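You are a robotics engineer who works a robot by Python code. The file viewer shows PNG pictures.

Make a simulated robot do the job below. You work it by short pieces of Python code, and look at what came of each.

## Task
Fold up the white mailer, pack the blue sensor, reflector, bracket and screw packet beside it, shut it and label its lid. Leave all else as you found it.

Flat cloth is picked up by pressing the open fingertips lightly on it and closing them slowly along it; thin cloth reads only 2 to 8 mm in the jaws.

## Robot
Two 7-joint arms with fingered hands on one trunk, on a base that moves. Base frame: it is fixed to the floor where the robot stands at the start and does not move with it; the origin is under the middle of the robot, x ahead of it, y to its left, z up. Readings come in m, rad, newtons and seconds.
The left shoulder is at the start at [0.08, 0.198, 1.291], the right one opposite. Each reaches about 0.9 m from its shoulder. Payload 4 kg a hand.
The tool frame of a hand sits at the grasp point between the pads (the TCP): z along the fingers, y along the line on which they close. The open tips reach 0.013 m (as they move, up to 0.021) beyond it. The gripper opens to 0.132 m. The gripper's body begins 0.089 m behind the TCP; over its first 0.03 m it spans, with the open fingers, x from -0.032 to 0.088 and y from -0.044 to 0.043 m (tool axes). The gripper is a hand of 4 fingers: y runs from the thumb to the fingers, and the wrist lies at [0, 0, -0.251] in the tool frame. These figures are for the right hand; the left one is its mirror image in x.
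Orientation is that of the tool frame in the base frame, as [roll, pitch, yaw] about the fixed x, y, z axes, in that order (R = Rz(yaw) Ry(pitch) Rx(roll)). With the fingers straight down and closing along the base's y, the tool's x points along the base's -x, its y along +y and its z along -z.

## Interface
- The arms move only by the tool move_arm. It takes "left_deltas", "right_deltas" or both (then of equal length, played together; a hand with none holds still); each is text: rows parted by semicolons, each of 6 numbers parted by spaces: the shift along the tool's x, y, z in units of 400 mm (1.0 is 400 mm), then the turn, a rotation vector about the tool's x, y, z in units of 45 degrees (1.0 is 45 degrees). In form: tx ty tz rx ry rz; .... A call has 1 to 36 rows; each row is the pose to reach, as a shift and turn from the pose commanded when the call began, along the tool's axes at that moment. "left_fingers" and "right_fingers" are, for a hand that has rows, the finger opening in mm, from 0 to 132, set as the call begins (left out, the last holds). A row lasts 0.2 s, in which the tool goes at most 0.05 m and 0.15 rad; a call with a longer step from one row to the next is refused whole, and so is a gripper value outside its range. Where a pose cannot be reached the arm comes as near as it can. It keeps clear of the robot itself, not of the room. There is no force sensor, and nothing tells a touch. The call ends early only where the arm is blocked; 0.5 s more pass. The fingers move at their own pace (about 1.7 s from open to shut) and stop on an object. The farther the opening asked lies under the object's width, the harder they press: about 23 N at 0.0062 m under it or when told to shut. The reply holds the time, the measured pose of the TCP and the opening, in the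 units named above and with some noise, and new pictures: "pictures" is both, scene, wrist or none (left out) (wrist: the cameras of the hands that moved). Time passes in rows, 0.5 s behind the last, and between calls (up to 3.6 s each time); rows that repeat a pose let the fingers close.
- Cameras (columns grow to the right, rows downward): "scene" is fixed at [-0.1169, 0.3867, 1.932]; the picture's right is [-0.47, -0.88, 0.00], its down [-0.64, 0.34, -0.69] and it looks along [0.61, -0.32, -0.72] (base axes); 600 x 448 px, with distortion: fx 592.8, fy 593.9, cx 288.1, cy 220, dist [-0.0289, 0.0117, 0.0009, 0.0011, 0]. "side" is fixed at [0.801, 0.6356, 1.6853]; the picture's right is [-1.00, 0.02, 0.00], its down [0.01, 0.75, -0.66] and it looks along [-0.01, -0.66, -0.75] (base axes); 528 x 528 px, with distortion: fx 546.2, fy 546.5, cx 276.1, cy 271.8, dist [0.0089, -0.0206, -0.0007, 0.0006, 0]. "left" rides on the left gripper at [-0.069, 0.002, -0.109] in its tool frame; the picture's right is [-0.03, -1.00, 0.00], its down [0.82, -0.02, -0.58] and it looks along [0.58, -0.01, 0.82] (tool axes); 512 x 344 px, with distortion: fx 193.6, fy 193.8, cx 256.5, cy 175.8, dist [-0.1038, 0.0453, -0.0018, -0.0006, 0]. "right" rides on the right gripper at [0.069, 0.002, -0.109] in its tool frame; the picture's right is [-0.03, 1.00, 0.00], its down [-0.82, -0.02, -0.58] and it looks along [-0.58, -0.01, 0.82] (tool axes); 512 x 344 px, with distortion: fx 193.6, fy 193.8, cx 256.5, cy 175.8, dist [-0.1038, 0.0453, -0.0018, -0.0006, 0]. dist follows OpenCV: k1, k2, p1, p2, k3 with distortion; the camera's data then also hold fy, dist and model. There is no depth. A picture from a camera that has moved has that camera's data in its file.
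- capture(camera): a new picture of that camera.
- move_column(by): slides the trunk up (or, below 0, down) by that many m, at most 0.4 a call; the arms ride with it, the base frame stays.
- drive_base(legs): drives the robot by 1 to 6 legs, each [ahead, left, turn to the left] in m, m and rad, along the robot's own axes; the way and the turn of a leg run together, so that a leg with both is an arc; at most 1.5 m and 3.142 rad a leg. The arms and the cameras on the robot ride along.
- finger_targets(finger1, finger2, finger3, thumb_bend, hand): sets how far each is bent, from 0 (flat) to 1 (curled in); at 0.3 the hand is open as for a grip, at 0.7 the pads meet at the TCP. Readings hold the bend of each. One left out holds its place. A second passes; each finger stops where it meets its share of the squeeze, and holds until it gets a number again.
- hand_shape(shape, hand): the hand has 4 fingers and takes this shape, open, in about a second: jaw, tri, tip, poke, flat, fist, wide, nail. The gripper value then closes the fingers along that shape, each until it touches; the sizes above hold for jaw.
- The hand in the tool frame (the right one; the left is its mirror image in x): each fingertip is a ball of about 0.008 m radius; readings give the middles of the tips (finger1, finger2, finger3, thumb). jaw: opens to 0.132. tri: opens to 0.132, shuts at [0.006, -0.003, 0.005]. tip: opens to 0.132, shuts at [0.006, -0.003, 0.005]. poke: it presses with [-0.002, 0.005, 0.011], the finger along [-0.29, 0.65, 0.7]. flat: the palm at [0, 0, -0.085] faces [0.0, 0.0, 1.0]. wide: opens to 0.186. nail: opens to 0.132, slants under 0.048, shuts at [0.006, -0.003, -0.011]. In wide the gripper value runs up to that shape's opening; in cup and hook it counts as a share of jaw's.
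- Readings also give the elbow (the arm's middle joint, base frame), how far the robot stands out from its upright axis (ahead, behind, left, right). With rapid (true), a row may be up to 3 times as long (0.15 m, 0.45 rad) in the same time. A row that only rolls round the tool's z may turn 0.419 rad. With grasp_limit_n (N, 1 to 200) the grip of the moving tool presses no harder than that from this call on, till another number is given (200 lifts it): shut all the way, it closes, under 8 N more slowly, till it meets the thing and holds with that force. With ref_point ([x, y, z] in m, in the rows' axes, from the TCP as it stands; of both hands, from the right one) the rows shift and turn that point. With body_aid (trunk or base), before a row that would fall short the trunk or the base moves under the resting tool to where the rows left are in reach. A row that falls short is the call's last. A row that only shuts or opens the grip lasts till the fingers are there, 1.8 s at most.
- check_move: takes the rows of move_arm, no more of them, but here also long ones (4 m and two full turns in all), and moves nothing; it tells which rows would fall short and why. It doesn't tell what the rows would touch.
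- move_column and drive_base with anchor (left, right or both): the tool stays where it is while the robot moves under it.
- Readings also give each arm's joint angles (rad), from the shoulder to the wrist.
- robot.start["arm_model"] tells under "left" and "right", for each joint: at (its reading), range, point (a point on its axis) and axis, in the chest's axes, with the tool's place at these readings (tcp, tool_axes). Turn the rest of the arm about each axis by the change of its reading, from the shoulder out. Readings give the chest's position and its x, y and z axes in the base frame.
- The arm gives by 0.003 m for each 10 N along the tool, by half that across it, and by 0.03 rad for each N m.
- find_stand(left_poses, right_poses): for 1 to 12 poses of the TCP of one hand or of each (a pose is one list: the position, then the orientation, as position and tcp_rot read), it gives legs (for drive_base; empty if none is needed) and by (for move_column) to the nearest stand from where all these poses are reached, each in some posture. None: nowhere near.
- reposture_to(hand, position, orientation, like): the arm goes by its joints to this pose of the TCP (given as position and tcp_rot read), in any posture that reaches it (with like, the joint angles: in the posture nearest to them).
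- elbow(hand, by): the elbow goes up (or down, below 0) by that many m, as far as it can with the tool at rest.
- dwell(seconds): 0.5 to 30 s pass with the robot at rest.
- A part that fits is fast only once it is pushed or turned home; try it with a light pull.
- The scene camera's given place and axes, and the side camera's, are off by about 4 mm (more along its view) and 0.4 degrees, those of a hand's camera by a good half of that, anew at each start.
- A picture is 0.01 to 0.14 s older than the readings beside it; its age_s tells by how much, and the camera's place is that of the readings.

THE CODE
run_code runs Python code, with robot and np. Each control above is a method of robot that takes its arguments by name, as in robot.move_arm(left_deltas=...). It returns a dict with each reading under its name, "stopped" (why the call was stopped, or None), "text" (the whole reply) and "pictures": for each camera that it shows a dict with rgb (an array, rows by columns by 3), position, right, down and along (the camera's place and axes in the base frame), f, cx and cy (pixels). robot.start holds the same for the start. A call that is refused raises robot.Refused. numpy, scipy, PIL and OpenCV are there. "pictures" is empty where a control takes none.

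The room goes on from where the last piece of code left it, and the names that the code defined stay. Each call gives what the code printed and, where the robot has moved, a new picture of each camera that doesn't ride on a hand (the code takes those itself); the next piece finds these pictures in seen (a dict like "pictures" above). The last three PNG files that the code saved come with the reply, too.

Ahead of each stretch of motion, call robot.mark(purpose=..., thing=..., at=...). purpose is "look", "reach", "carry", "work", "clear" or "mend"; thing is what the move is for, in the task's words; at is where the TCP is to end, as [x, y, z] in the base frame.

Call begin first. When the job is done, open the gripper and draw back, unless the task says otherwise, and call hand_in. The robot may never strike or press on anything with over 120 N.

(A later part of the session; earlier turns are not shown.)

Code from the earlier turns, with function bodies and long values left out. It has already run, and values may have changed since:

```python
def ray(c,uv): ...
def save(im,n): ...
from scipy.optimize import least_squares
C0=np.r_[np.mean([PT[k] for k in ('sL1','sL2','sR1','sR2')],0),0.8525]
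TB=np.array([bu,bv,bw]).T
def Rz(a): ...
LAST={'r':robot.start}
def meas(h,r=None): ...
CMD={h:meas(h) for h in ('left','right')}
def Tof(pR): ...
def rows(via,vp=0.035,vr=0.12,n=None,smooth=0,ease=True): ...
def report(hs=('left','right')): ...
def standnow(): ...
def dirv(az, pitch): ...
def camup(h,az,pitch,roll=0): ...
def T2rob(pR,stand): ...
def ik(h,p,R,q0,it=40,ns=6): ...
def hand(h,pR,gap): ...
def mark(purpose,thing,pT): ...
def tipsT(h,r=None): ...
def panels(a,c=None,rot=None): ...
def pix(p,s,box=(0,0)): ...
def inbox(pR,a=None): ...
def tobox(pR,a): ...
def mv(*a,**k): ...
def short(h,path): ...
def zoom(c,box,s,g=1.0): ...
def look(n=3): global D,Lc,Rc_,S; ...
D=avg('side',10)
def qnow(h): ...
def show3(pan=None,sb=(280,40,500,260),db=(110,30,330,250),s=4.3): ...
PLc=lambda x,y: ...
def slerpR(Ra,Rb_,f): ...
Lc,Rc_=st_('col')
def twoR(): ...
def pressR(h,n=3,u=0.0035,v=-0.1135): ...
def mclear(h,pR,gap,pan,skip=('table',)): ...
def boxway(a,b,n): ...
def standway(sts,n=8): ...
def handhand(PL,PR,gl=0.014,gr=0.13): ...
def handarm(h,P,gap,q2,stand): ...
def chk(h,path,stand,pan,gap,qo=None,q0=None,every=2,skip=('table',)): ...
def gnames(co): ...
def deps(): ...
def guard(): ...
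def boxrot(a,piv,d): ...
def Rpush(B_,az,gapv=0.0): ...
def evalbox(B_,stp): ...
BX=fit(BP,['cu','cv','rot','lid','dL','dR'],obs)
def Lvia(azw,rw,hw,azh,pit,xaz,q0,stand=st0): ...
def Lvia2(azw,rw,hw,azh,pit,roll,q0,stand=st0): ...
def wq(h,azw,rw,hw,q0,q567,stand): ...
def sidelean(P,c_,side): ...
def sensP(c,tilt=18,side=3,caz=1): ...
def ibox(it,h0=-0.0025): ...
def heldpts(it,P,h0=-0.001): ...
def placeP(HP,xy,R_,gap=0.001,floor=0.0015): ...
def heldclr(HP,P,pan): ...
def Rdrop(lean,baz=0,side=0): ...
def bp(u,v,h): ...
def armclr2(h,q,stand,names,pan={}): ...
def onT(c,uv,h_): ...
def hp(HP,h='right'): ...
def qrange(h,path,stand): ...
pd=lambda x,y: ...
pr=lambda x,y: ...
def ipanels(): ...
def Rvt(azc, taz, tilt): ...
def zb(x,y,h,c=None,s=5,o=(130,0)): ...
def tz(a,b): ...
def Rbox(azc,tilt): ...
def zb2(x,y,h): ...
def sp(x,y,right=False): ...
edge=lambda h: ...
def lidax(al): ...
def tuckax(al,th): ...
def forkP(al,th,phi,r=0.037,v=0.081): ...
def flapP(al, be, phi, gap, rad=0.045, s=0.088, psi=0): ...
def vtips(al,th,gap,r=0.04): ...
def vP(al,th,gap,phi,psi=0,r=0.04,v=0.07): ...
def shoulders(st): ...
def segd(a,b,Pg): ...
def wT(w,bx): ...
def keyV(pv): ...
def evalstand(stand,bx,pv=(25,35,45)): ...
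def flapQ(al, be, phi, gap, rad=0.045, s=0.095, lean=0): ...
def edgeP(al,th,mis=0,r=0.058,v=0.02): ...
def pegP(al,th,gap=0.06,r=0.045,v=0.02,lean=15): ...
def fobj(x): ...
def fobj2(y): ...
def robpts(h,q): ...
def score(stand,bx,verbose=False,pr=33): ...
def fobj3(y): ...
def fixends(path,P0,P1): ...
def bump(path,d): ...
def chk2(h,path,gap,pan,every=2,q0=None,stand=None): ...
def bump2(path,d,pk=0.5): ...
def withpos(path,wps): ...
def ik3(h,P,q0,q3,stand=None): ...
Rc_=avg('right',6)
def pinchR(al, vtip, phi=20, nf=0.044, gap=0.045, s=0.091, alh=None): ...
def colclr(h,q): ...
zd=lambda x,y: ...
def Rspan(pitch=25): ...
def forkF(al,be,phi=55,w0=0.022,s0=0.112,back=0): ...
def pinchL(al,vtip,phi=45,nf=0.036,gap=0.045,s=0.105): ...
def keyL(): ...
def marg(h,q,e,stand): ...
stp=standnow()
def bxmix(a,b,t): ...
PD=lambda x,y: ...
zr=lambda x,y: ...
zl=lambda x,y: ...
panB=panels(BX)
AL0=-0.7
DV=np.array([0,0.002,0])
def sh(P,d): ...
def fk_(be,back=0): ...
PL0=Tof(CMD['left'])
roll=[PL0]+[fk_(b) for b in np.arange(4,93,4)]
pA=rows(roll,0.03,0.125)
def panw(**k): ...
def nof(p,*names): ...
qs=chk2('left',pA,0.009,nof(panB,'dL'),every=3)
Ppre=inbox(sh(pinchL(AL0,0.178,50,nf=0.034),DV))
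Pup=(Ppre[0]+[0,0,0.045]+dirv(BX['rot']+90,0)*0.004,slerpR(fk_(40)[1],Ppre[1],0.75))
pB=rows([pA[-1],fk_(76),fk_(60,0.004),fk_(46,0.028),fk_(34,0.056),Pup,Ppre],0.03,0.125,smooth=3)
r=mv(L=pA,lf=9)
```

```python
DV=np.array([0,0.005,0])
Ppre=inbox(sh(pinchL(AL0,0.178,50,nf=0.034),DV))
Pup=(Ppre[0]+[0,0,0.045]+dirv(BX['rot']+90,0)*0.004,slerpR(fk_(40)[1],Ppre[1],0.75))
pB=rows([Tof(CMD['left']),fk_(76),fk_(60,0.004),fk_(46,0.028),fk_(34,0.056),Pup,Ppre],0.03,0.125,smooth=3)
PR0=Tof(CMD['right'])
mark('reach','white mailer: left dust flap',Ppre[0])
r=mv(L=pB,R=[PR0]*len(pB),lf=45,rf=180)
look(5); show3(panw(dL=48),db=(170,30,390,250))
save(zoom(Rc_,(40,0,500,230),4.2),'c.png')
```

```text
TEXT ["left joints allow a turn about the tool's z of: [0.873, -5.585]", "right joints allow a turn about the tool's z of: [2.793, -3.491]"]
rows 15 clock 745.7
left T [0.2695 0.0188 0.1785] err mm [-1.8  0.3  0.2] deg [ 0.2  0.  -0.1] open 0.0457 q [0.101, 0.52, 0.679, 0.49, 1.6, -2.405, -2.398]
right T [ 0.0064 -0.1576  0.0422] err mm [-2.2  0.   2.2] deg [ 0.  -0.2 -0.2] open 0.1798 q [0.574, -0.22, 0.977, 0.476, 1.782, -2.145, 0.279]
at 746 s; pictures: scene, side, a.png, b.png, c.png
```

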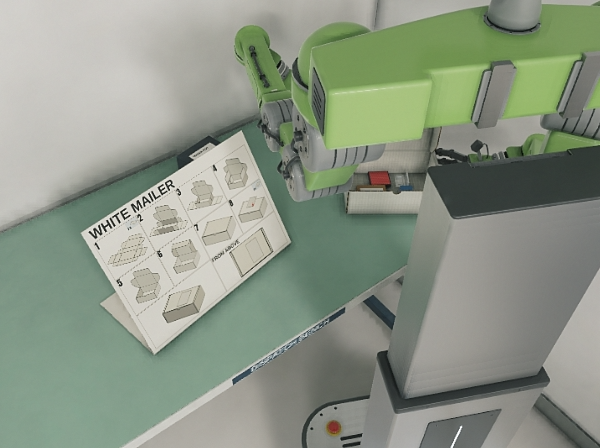

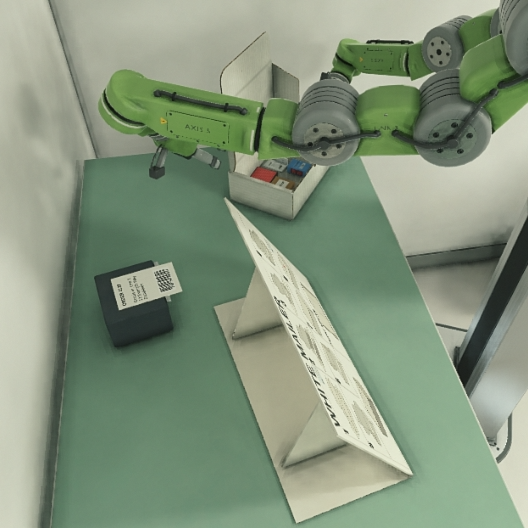

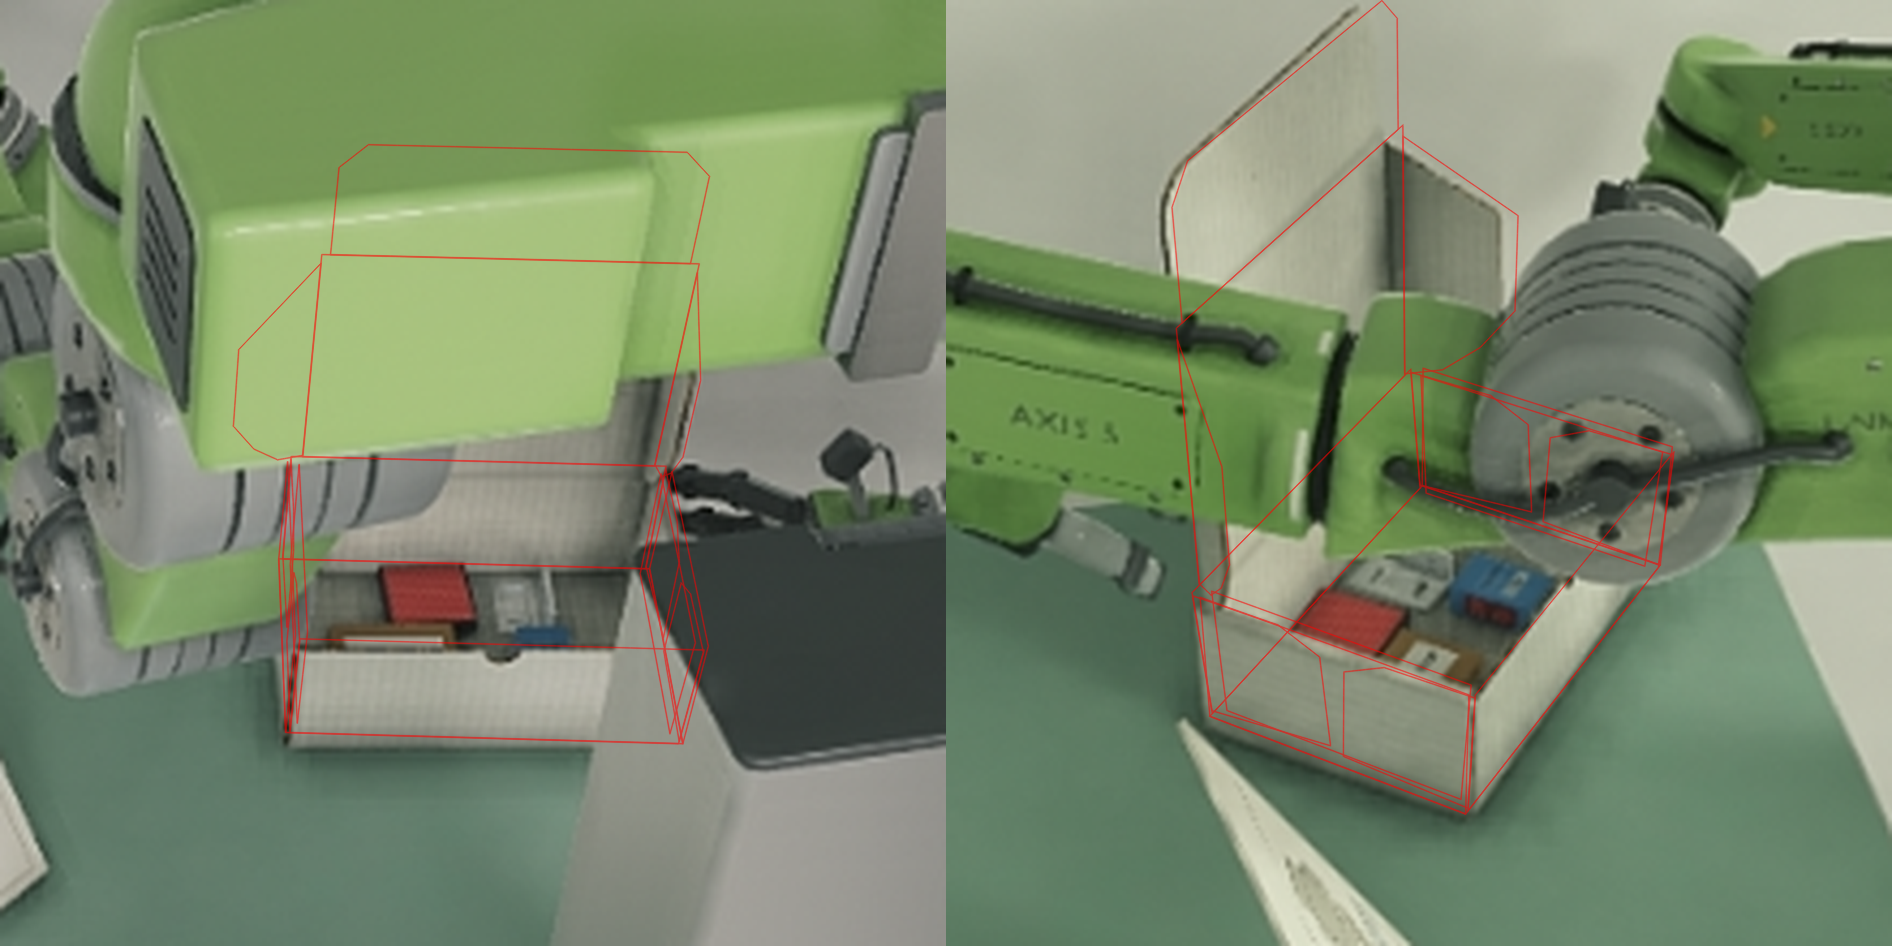

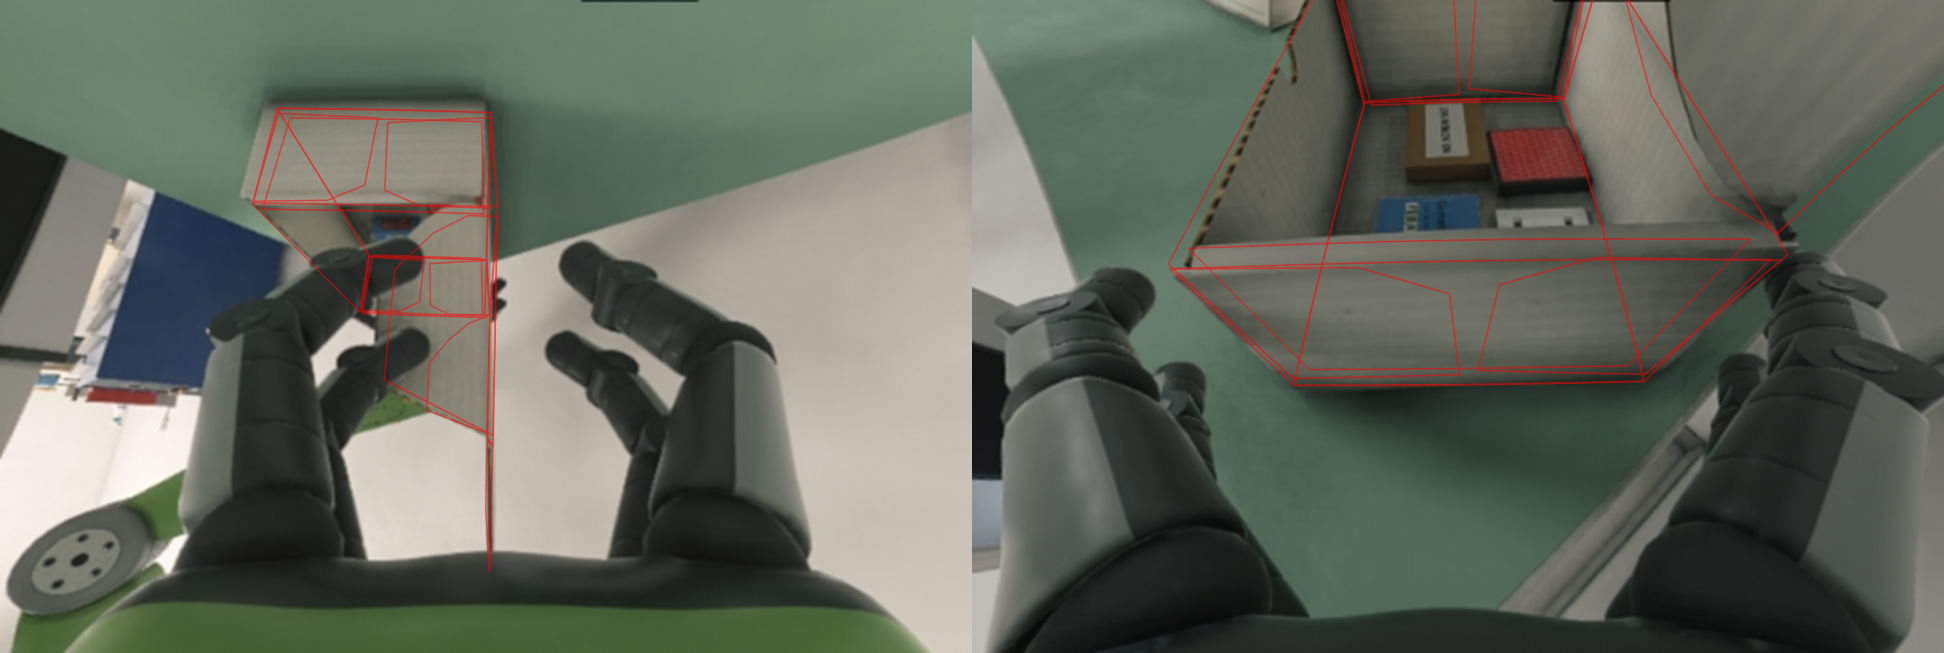

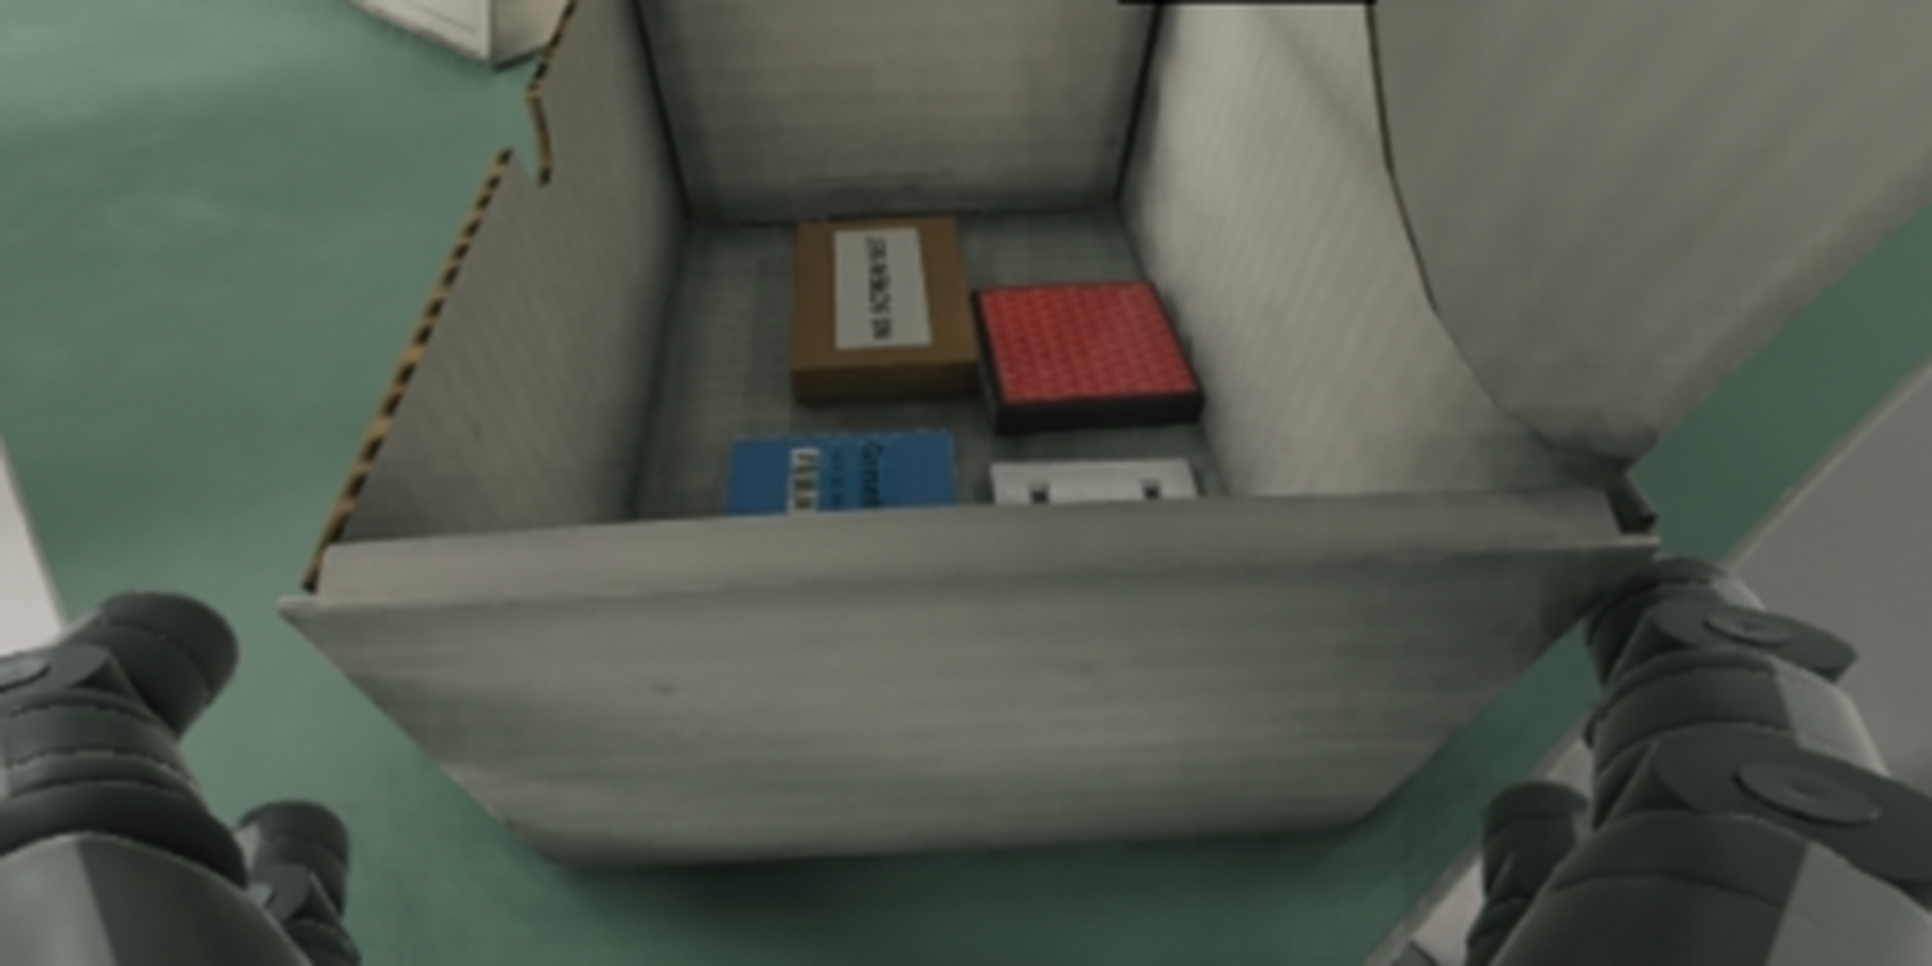

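```python
zr=lambda x,y: pix((x,y),4.2,(40,0))
def rayT(c,uv):
    o_,d=ray(c,uv); return TB.T@(o_-C0),TB.T@d
OB=[(Rc_,zr(560,866),(-1,-1,0)),(Rc_,zr(1362,823),(1,-1,0)),(Rc_,zr(280,600),(-1,-1,1)),(Rc_,zr(1658,541),(1,-1,1)),
    (Lc,PLc(267,103),(-1,1,0)),(Lc,PLc(486,102),(1,1,0)),(Lc,PLc(242,196),(-1,1,1)),
    (D,PD(1473,813),(-1,1,0)),(D,PD(1476,694),(-1,1,1)),(D,PD(1203,712),(1,1,0))]
def resb(x):
    cu,cv,rot,A_,V_,H_=x; r_=[]
    for c,uv,(a,b,t) in OB:
        X=Rz(rot)@np.array([a*A_,b*V_,0])+[cu,cv,H_ if t else 0.0005]; o_,d=rayT(c,uv); r_+=list(np.cross(d,X-o_)/(0.001+0.002*np.linalg.norm(X-o_)))
    return r_
s=least_squares(resb,[BX['cu'],BX['cv'],BX['rot'],0.078,0.119,0.081],x_scale=[1e-3,1e-3,1,1e-3,1e-3,1e-3]); print(np.round(s.x,4),np.round(np.abs(s.fun).max(),2))
cu_,cv_,rot_,A_,V_,H_=s.x
bb=dict(BX); bb.update(cu=cu_,cv=cv_,rot=rot_)
def onb(c,uv,ax,val,b=None):
    b=b or bb; o_,d=rayT(c,uv); Rm_=Rz(-b['rot']); o_=Rm_@(o_-[b['cu'],b['cv'],0]); d=Rm_@d; return np.round(o_+d*(val-o_[ax])/d[ax],4)
print('F top',onb(Rc_,zr(308,585),2,H_-0.001),onb(Rc_,zr(505,155),2,H_-0.001),'ridge',onb(Rc_,zr(328,547),2,H_),onb(Rc_,zr(1607,487),2,H_),'B top',onb(Rc_,zr(1650,520),2,H_-0.001),'flap root',onb(Rc_,zr(1628,468),2,H_+0.002))
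print('floor',onb(Rc_,zr(688,222),2,0.002),onb(Rc_,zr(1122,210),2,0.002))
print(np.round(tobox(Tof(meas('right')),bb)[0],4),np.round(tobox(Tof(CMD['right']),bb)[0],4),np.round([tobox((x,np.eye(3)),bb)[0] for x in tipsT('right')],4))
```

```text
[  0.0815  -0.0773 -38.5944   0.0796   0.1204   0.0802] 2.06
F top [-0.0796 -0.1162  0.0792] [-0.0794 -0.0112  0.0792] ridge [-0.0781 -0.1112  0.0802] [ 0.0782 -0.1109  0.0802] B top [ 0.0819 -0.1157  0.0792] flap root [ 0.0798 -0.1099  0.0822]
floor [-0.0779  0.117   0.002 ] [0.0745 0.1123 0.002 ]
[-0.0087 -0.1096  0.0422] [-0.0069 -0.1083  0.04  ] [[ 0.0896 -0.1149  0.0635]
 [ 0.0893 -0.131   0.0309]
 [-0.1073 -0.1223  0.0309]
 [-0.1051 -0.1103  0.0634]]
at 746 s; pictures: none, as the robot has not moved
```

```python
BX.update(cu=cu_,cv=cv_,rot=rot_,B=88,F=89,lid=-1,dL=50,dR=93); panB=panels(BX)
def boxsd(X):  # distance to the box's solid block in box coords
    d=np.abs(X-[0,0,0.04])-[0.0797,0.1203,0.0405]; return np.linalg.norm(np.maximum(d,0),axis=1)+np.minimum(d.max(1),0)
def sidesph(g,sgn):
    X,r_,k_=hand('right',(np.zeros(3),np.eye(3)),g); m=(X[:,1]*sgn>0)&(k_<3); return X[m],r_[m],k_[m]
out=[]
SF=sidesph(0.186,-1)
for psi in (0,4,8):
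  for pitch in (18,25):
    R_=camup('right',90+psi,pitch,0)
    for gb in (0.132,0.14,0.15,0.16):
      SB=sidesph(gb,1); best=None
      for v_ in np.arange(-0.12,-0.085,0.001):
        us=np.arange(-0.012,0.025,0.0005); db=[(boxsd(SB[0]@R_.T+[u_,v_,0.041])-SB[1]).min() for u_ in us]; u_=us[np.argmax(np.array(db)>=0)]
        p=np.array([u_,v_,0.041]); df=(boxsd(SF[0]@R_.T+p)-SF[1]).min(); tp=(SB[0]@R_.T+p)[SB[2]==0]; gapB=tp[0,0]-0.008-0.0797
        if df>0.0005 and gapB<0.0022: best=(round(tp[0,1],4),round(tp[1,1],4),round(gapB,4),psi,pitch,gb,round(u_,4),round(v_,4),round(df,4))
      if best: out.append(best)
for o in sorted(out,reverse=True)[:10]:
    P=inbox((np.array([o[6],o[7],0.041]),camup('right',90+o[3],o[4],0))); q,e=ik('right',*T2rob(P,stp),qnow('right'))
    print([float(x) for x in o],marg('right',q,e,stp)[1])
```

```text
[-0.0637, -0.0787, -0.0281, 8.0, 25.0, 0.132, -0.012, -0.086, 0.0009] e0.000 [0.5, -0.1, 0.8, 0.5, 1.8, -2.3, 0.3] d0.57 col0.18 {'wall': 0.114}
[-0.0644, -0.0795, -0.0235, 8.0, 25.0, 0.14, -0.012, -0.086, 0.0009] e0.000 [0.5, -0.1, 0.8, 0.5, 1.8, -2.3, 0.3] d0.57 col0.18 {'wall': 0.114}
[-0.0656, -0.0807, -0.0178, 8.0, 25.0, 0.15, -0.012, -0.086, 0.0009] e0.000 [0.5, -0.1, 0.8, 0.5, 1.8, -2.3, 0.3] d0.57 col0.18 {'wall': 0.114}
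[-0.0717, -0.0869, -0.0267, 4.0, 25.0, 0.132, -0.012, -0.089, 0.0011] e0.000 [0.5, -0.1, 0.9, 0.5, 1.8, -2.2, 0.3] d0.56 col0.16 {'wall': 0.12}
[-0.0767, -0.0878, -0.0257, 0.0, 18.0, 0.132, -0.012, -0.087, 0.0006] e0.000 [0.5, -0.1, 0.8, 0.5, 1.9, -2.2, 0.3] d0.57 col0.17 {'wall': 0.121}
[-0.0789, -0.0941, -0.0257, 0.0, 25.0, 0.132, -0.012, -0.091, 0.0005] e0.000 [0.5, -0.2, 0.9, 0.6, 1.8, -2.1, 0.3] d0.55 col0.15 {'wall': 0.127}
[-0.0885, -0.0995, 0.0021, 8.0, 18.0, 0.132, 0.018, -0.109, 0.0007] e0.000 [0.5, 0.3, 0.4, 0.4, 1.9, -2.3, 0.3] d0.62 col0.24 {'wall': 0.068}
[-0.0963, -0.1073, 0.0017, 8.0, 18.0, 0.14, 0.013, -0.116, 0.0092] e0.000 [0.6, 0.3, 0.5, 0.4, 1.9, -2.4, 0.3] d0.62 col0.23 {'wall': 0.065}
[-0.0975, -0.1086, 0.0009, 4.0, 18.0, 0.132, 0.0155, -0.113, 0.001] e0.000 [0.6, 0.2, 0.5, 0.4, 1.9, -2.3, 0.3] d0.61 col0.22 {'wall': 0.074}
[-0.0996, -0.1106, 0.0019, 8.0, 18.0, 0.15, 0.0075, -0.118, 0.0142] e0.000 [0.6, 0.2, 0.5, 0.4, 1.9, -2.4, 0.3] d0.61 col0.23 {'wall': 0.067}
at 746 s; pictures: none, as the robot has not moved
```

```python
out=[]
for psi in (-3,0,3):
  for pitch in (22,27,31):
    R_=camup('right',90+psi,pitch,0)
    for gb in (0.12,0.132,0.14,0.15):
      SB=sidesph(gb,1); best=None
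      for v_ in np.arange(-0.125,-0.095,0.001):
        us=np.arange(0.0,0.035,0.0005); db=np.array([(boxsd(SB[0]@R_.T+[u_,v_,0.038])-SB[1]).min() for u_ in us]); 
        if not (db<0).any(): continue
        i=np.where(db<0)[0].max()+1
        if i>=len(us): continue
        u_=us[i]; p=np.array([u_,v_,0.038]); df=(boxsd(SF[0]@R_.T+p)-SF[1]).min(); tp=(SB[0]@R_.T+p)[SB[2]==0]; gapB=tp[0,0]-0.008-0.0797
        if df>0.0003 and -0.001<gapB<0.002: best=(round(tp[0,1],4),round(tp[1,1],4),round(gapB,4),psi,pitch,gb,round(u_,4),round(v_,4),round(df,4))
      if best: out.append(best)
for o in sorted(out,reverse=True)[:14]:
    P=inbox((np.array([o[6],o[7],0.038]),camup('right',90+o[3],o[4],0))); q,e=ik('right',*T2rob(P,stp),qnow('right'))
    print([float(x) for x in o],marg('right',q,e,stp)[1])
```

```text
[-0.0988, -0.1122, 0.0011, 3.0, 22.0, 0.132, 0.0155, -0.114, 0.0004] e0.000 [0.6, 0.1, 0.7, 0.4, 1.8, -2.2, 0.3] d0.59 col0.20 {'wall': 0.081}
[-0.1005, -0.1168, 0.0005, 3.0, 27.0, 0.132, 0.015, -0.117, 0.0013] e0.000 [0.5, 0.0, 0.8, 0.5, 1.8, -2.2, 0.3] d0.58 col0.19 {'wall': 0.086}
[-0.1009, -0.1144, 0.0006, 3.0, 22.0, 0.14, 0.0105, -0.115, 0.0044] e0.000 [0.6, 0.1, 0.7, 0.4, 1.8, -2.2, 0.3] d0.59 col0.20 {'wall': 0.083}
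[-0.1016, -0.1179, 0.0015, 3.0, 27.0, 0.14, 0.0115, -0.117, 0.0037] e0.000 [0.5, -0.0, 0.8, 0.5, 1.8, -2.2, 0.3] d0.58 col0.18 {'wall': 0.088}
[-0.1016, -0.1201, 0.0005, 3.0, 31.0, 0.132, 0.015, -0.119, 0.0016] e0.000 [0.5, -0.0, 0.8, 0.5, 1.7, -2.2, 0.3] d0.57 col0.18 {'wall': 0.092}
[-0.1026, -0.1212, 0.0015, 3.0, 31.0, 0.14, 0.0115, -0.119, 0.004] e0.000 [0.5, -0.1, 0.8, 0.5, 1.7, -2.2, 0.3] d0.56 col0.18 {'wall': 0.094}
[-0.103, -0.1165, 0.0017, 0.0, 22.0, 0.14, 0.011, -0.113, 0.0009] e0.000 [0.6, 0.0, 0.7, 0.5, 1.8, -2.2, 0.3] d0.58 col0.19 {'wall': 0.091}
[-0.1037, -0.1201, 0.0017, 0.0, 27.0, 0.14, 0.011, -0.115, 0.0007] e0.000 [0.6, -0.1, 0.8, 0.5, 1.8, -2.2, 0.3] d0.57 col0.17 {'wall': 0.097}
[-0.1047, -0.1233, 0.0017, 0.0, 31.0, 0.14, 0.011, -0.117, 0.0008] e0.000 [0.5, -0.1, 0.9, 0.6, 1.7, -2.1, 0.3] d0.55 col0.17 {'wall': 0.102}
[-0.1051, -0.1185, 0.0001, 3.0, 22.0, 0.12, 0.0205, -0.12, 0.0007] e0.000 [0.6, 0.1, 0.6, 0.4, 1.8, -2.2, 0.3] d0.60 col0.21 {'wall': 0.073}
[-0.1058, -0.1222, 0.0, 3.0, 27.0, 0.12, 0.0205, -0.122, 0.0009] e0.000 [0.6, 0.1, 0.7, 0.5, 1.8, -2.2, 0.3] d0.58 col0.19 {'wall': 0.079}
[-0.1059, -0.1244, 0.0005, 3.0, 31.0, 0.12, 0.021, -0.123, 0.0004] e0.000 [0.5, -0.0, 0.8, 0.5, 1.7, -2.2, 0.3] d0.57 col0.18 {'wall': 0.085}
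[-0.1066, -0.1201, 0.0003, 0.0, 22.0, 0.132, 0.014, -0.118, 0.0008] e0.000 [0.6, 0.0, 0.7, 0.5, 1.8, -2.2, 0.3] d0.59 col0.19 {'wall': 0.086}
[-0.1074, -0.1237, 0.0003, 0.0, 27.0, 0.132, 0.014, -0.12, 0.0008] e0.000 [0.6, -0.0, 0.8, 0.5, 1.8, -2.2, 0.3] d0.57 col0.18 {'wall': 0.091}
at 746 s; pictures: none, as the robot has not moved
```

```python
Gc=inbox((np.array([0.0115,-0.1135,0.038]),camup('right',91.5,26,0)))
PR0=Tof(CMD['right']); off=Tof(meas('right'))[0]-PR0[0]; print(off)
Gc=(Gc[0]-np.array([-0.0015,0.0,0.002]),Gc[1])
mark('mend','white mailer',Gc[0])
r=mv(R=rows([PR0,Gc],n=3),rf=186)
r=robot.finger_targets(finger1=0.255,finger2=0.255,hand='right'); LAST['r']=r; print(r['stopped'],r['right_fingertips'],r['right_bend'])
print(np.round([tobox((x,np.eye(3)),BX)[0] for x in tipsT('right')],4))
look(5); show3(panB,db=(170,30,390,250))
save(zoom(Rc_,(40,0,500,230),4.2),'c.png')
```

```text
[-0.0022  0.      0.0022]
TEXT ["right joints allow a turn about the tool's z of: [2.793, -3.491]"]
rows 3 clock 746.8
right T [ 0.019  -0.1724  0.0371] err mm [-2.3  0.8  1.1] deg [ 0.2 -0.  -0.1] open 0.1854 q [0.55, -0.052, 0.869, 0.396, 1.759, -2.159, 0.253]
None [[0.0177, 0.0804, 0.0023], [-0.018, 0.0801, 0.0017], [-0.0174, -0.1009, -0.0118], [0.0181, -0.1007, -0.0139]] [0.24, 0.24, 0.04, 0.0]
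[[ 0.0906 -0.1018  0.0519]
 [ 0.0907 -0.1179  0.02  ]
 [-0.09   -0.134   0.0267]
 [-0.0901 -0.1204  0.0596]]
at 748 s; pictures: scene, side, a.png, b.png, c.png
```

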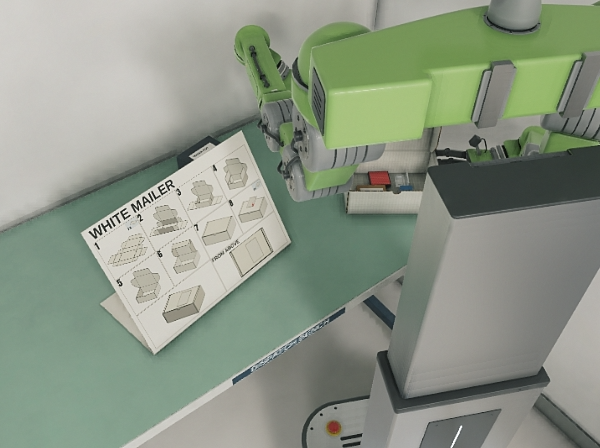

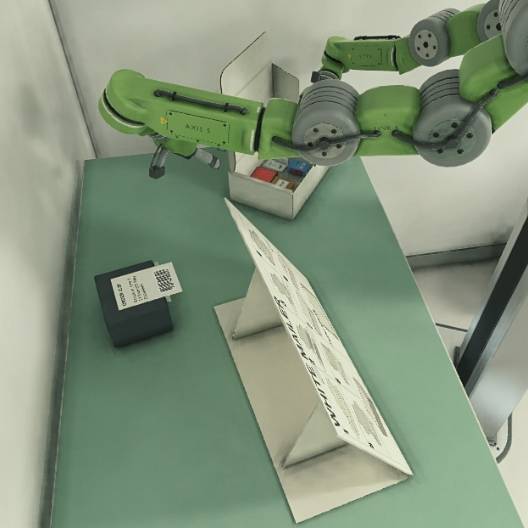

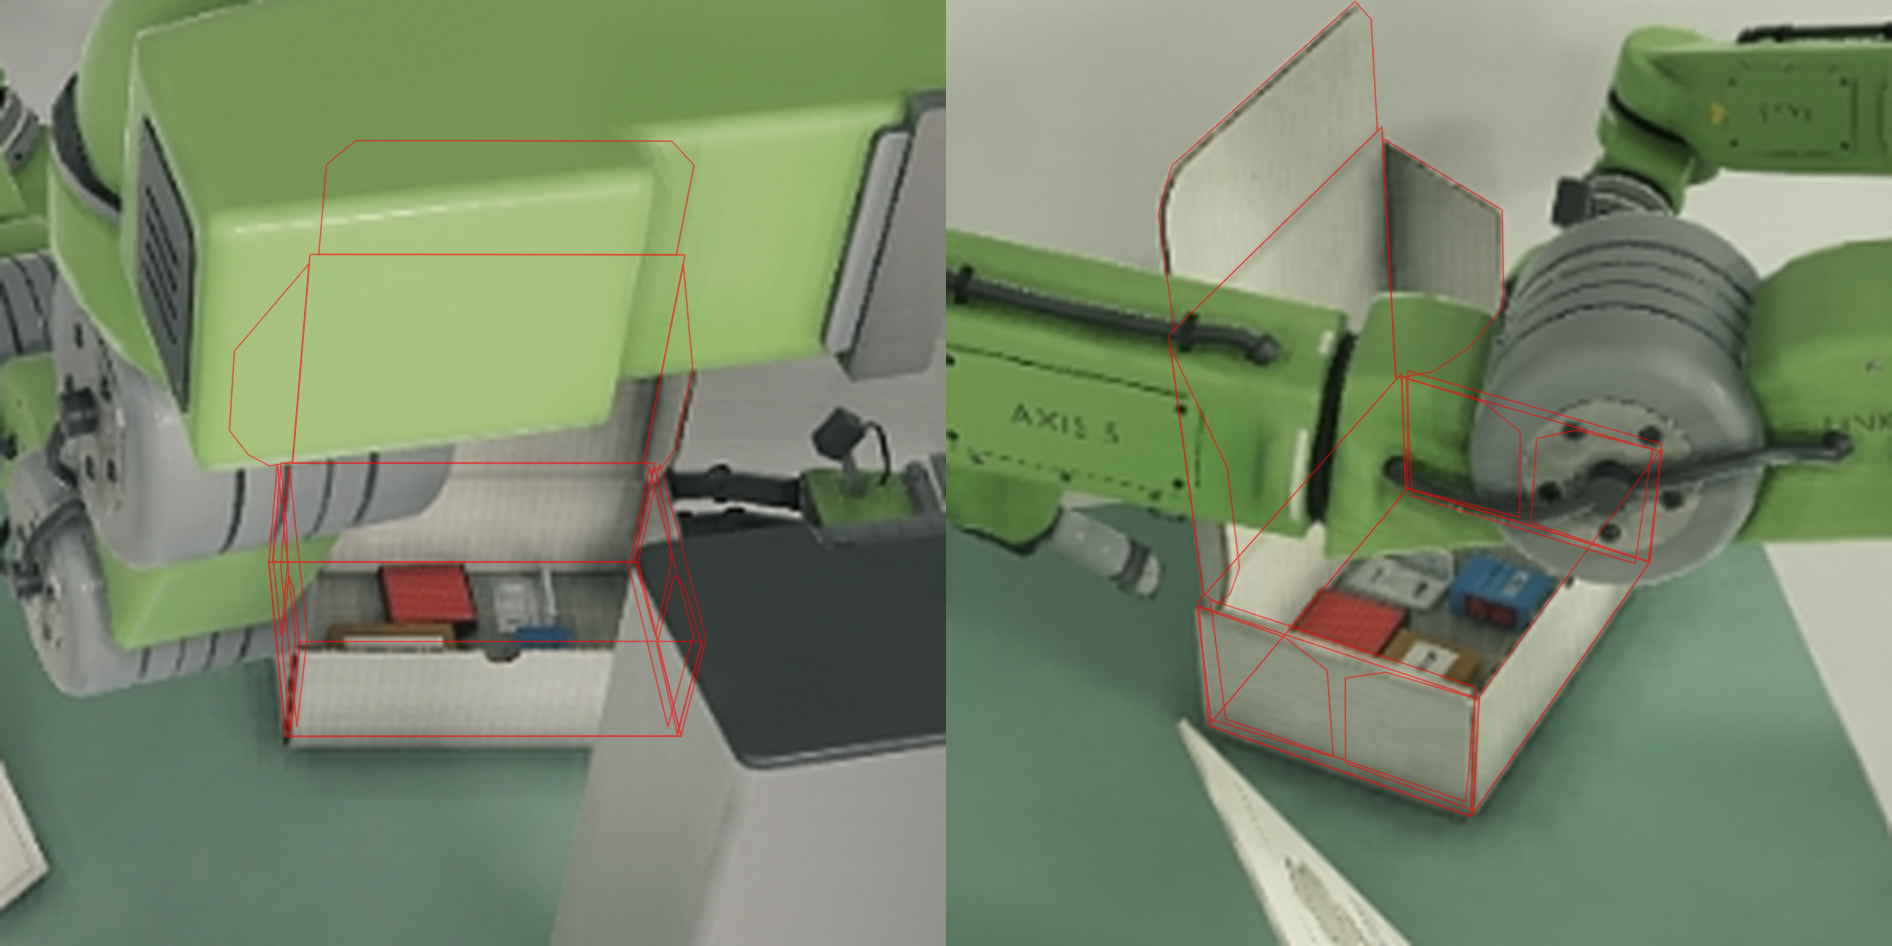

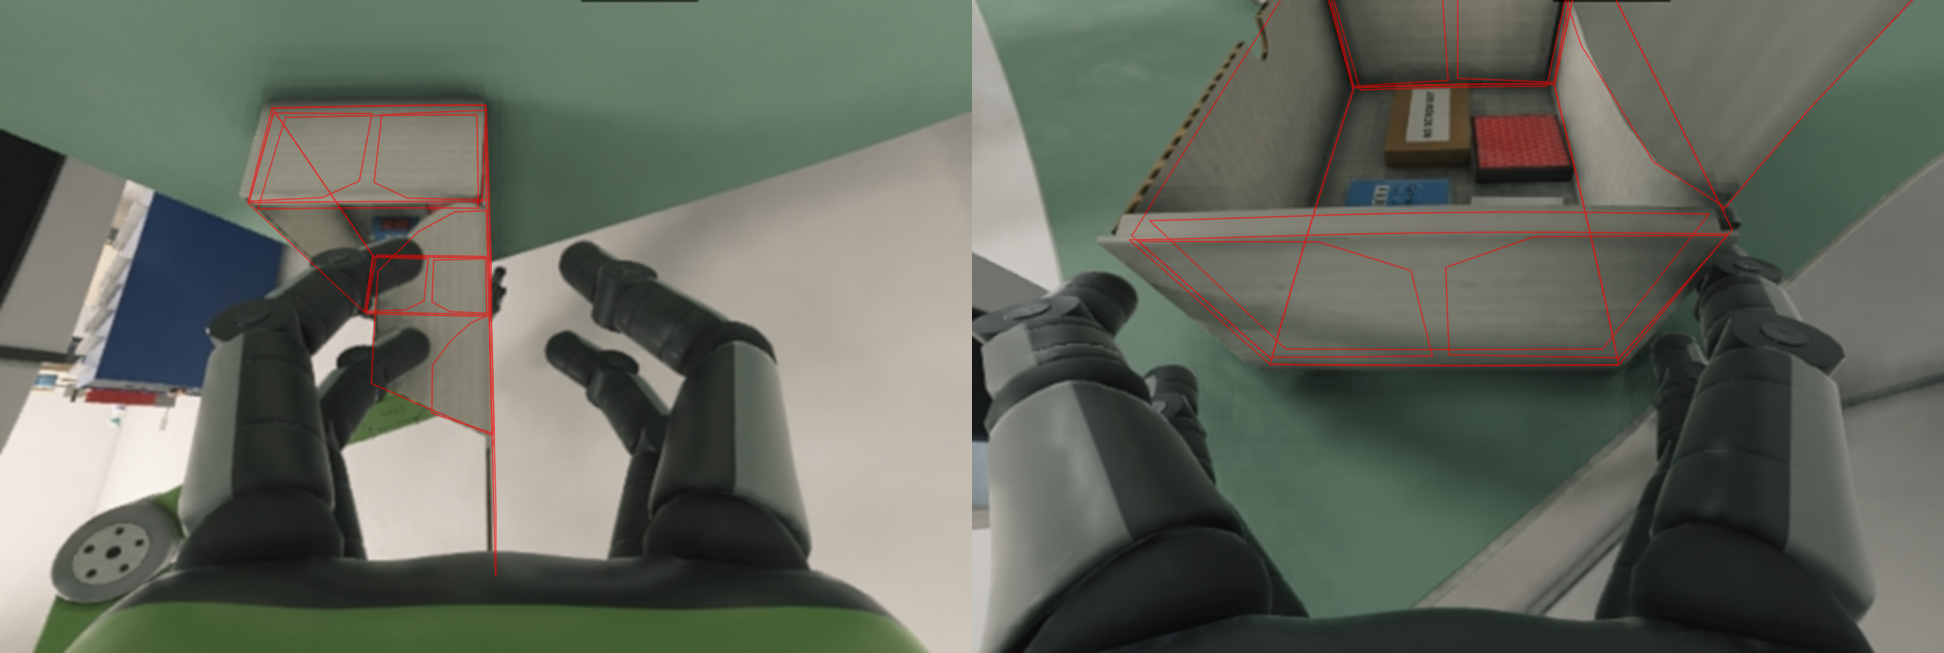

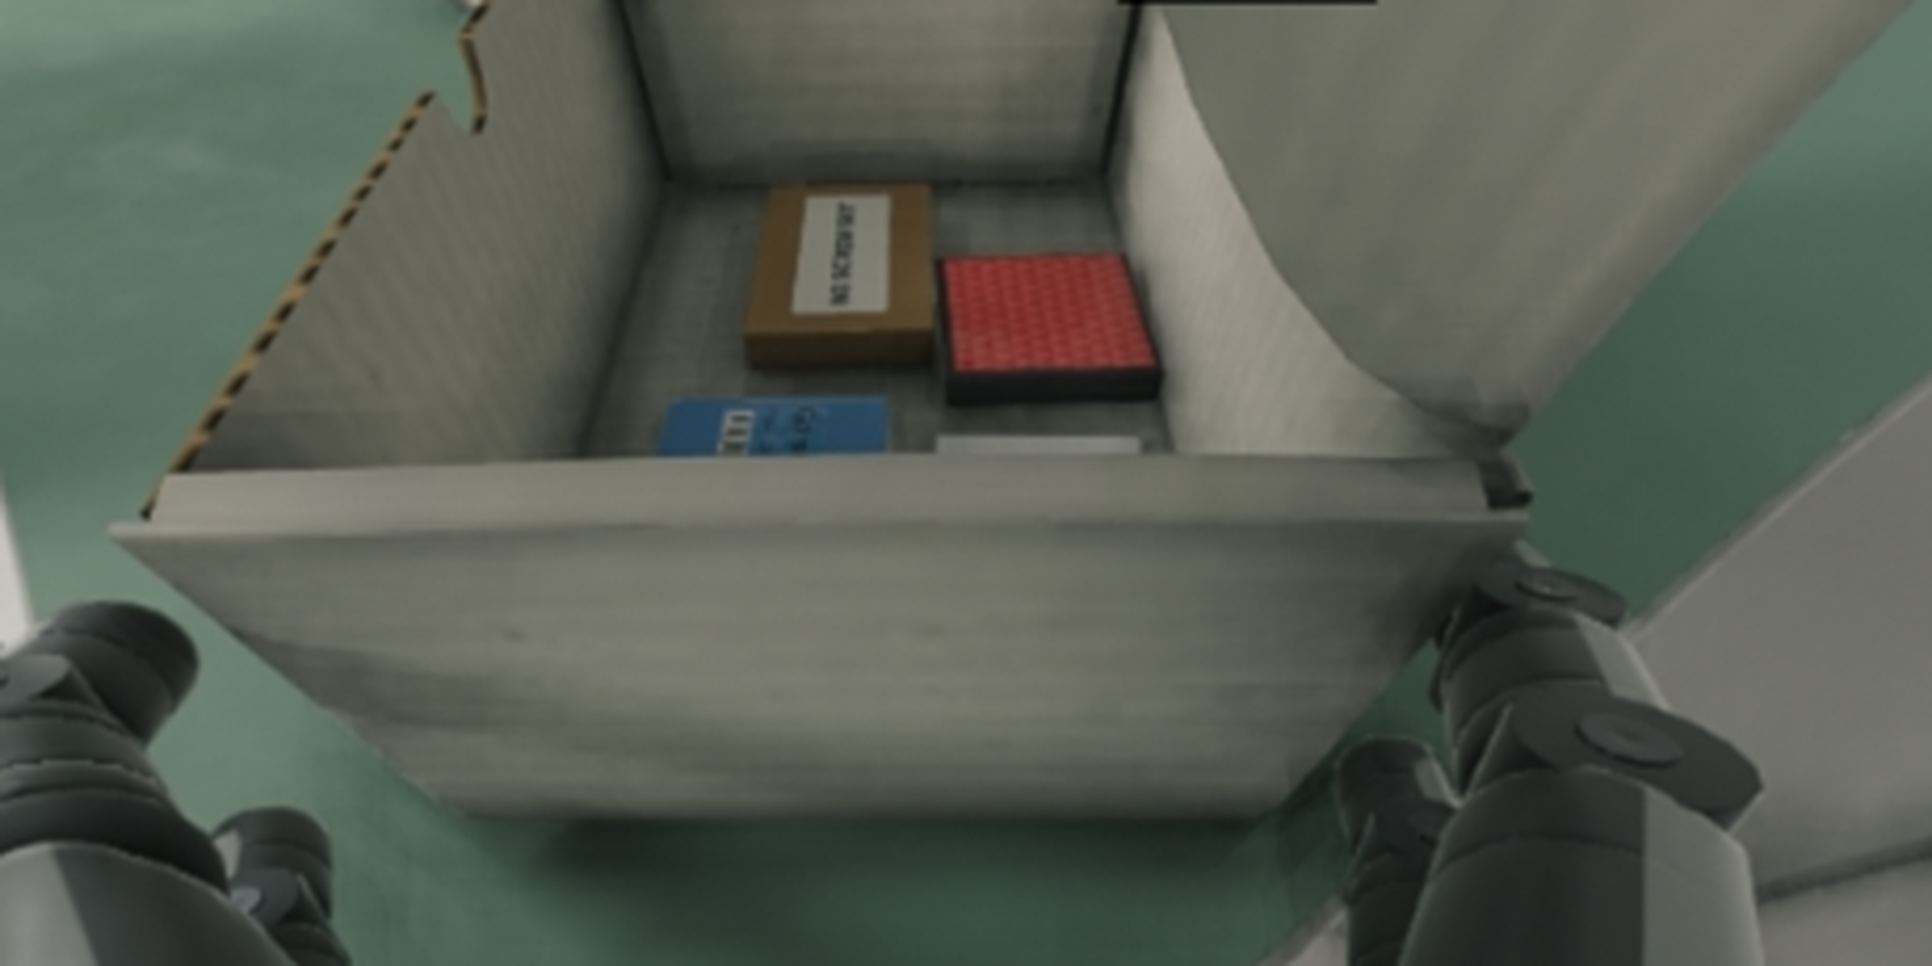

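```python
HN=np.array([0.0805,0,0.080]); AL0=-2.2
PL0=Tof(CMD['left'])
Pm=inbox(pinchL(AL0,0.135,47,nf=0.034,gap=0.037)); Pin=inbox(pinchL(AL0,0.079,45,nf=0.034,gap=0.037))
pL=rows([PL0,Pm,Pin],0.016,0.08,smooth=3)
qs=chk2('left',pL,0.037,nof(panB,'dL'),every=2)
mark('work','white mailer: left dust flap',Pin[0])
r=mv(L=pL,lf=37)
print(np.round([tobox((x,np.eye(3)),BX)[0] for x in tipsT('left')],4))
look(4); show3(panw(dL=135),db=(170,30,390,250))
```

```text
0 [0.265 0.014 0.178] e0.000 [0.1, 0.5, 0.6, 0.5, 1.6, -2.4, -2.4] d0.59 col0.27 {'board': 0.111} (0.056, 'lid/tip') {}
2 [ 0.24  -0.004  0.177] e0.000 [0.1, 0.4, 0.6, 0.7, 1.7, -2.4, -2.3] d0.58 col0.26 {'board': 0.114} (0.027, 'lid/tip') {}
4 [ 0.219 -0.028  0.176] e0.000 [0.0, 0.4, 0.6, 0.7, 1.7, -2.4, -2.2] d0.57 col0.25 {'board': 0.126} (0.008, 'lid/tip') {}
6 [ 0.204 -0.047  0.176] e0.000 [-0.0, 0.4, 0.6, 0.8, 1.7, -2.3, -2.2] d0.57 col0.25 {} (0.008, 'lid/tip') {}
7 [ 0.201 -0.051  0.176] e0.000 [-0.0, 0.4, 0.6, 0.8, 1.7, -2.3, -2.2] d0.57 col0.25 {} (0.008, 'lid/tip') {}
TEXT ["left joints allow a turn about the tool's z of: [0.873, -5.585]"]
rows 8 clock 749.9
left T [ 0.2008 -0.0523  0.1763] err mm [-0.1 -1.6  0.3] deg [ 0.2  0.1 -0.3] open 0.037 q [-0.04, 0.347, 0.778, 0.59, 1.616, -2.272, -2.297]
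[[0.0511 0.1032 0.1605]
 [0.0493 0.0772 0.1862]
 [0.1036 0.078  0.1849]
 [0.104  0.1039 0.1586]]
at 750 s; pictures: scene, side, a.png, b.png
```

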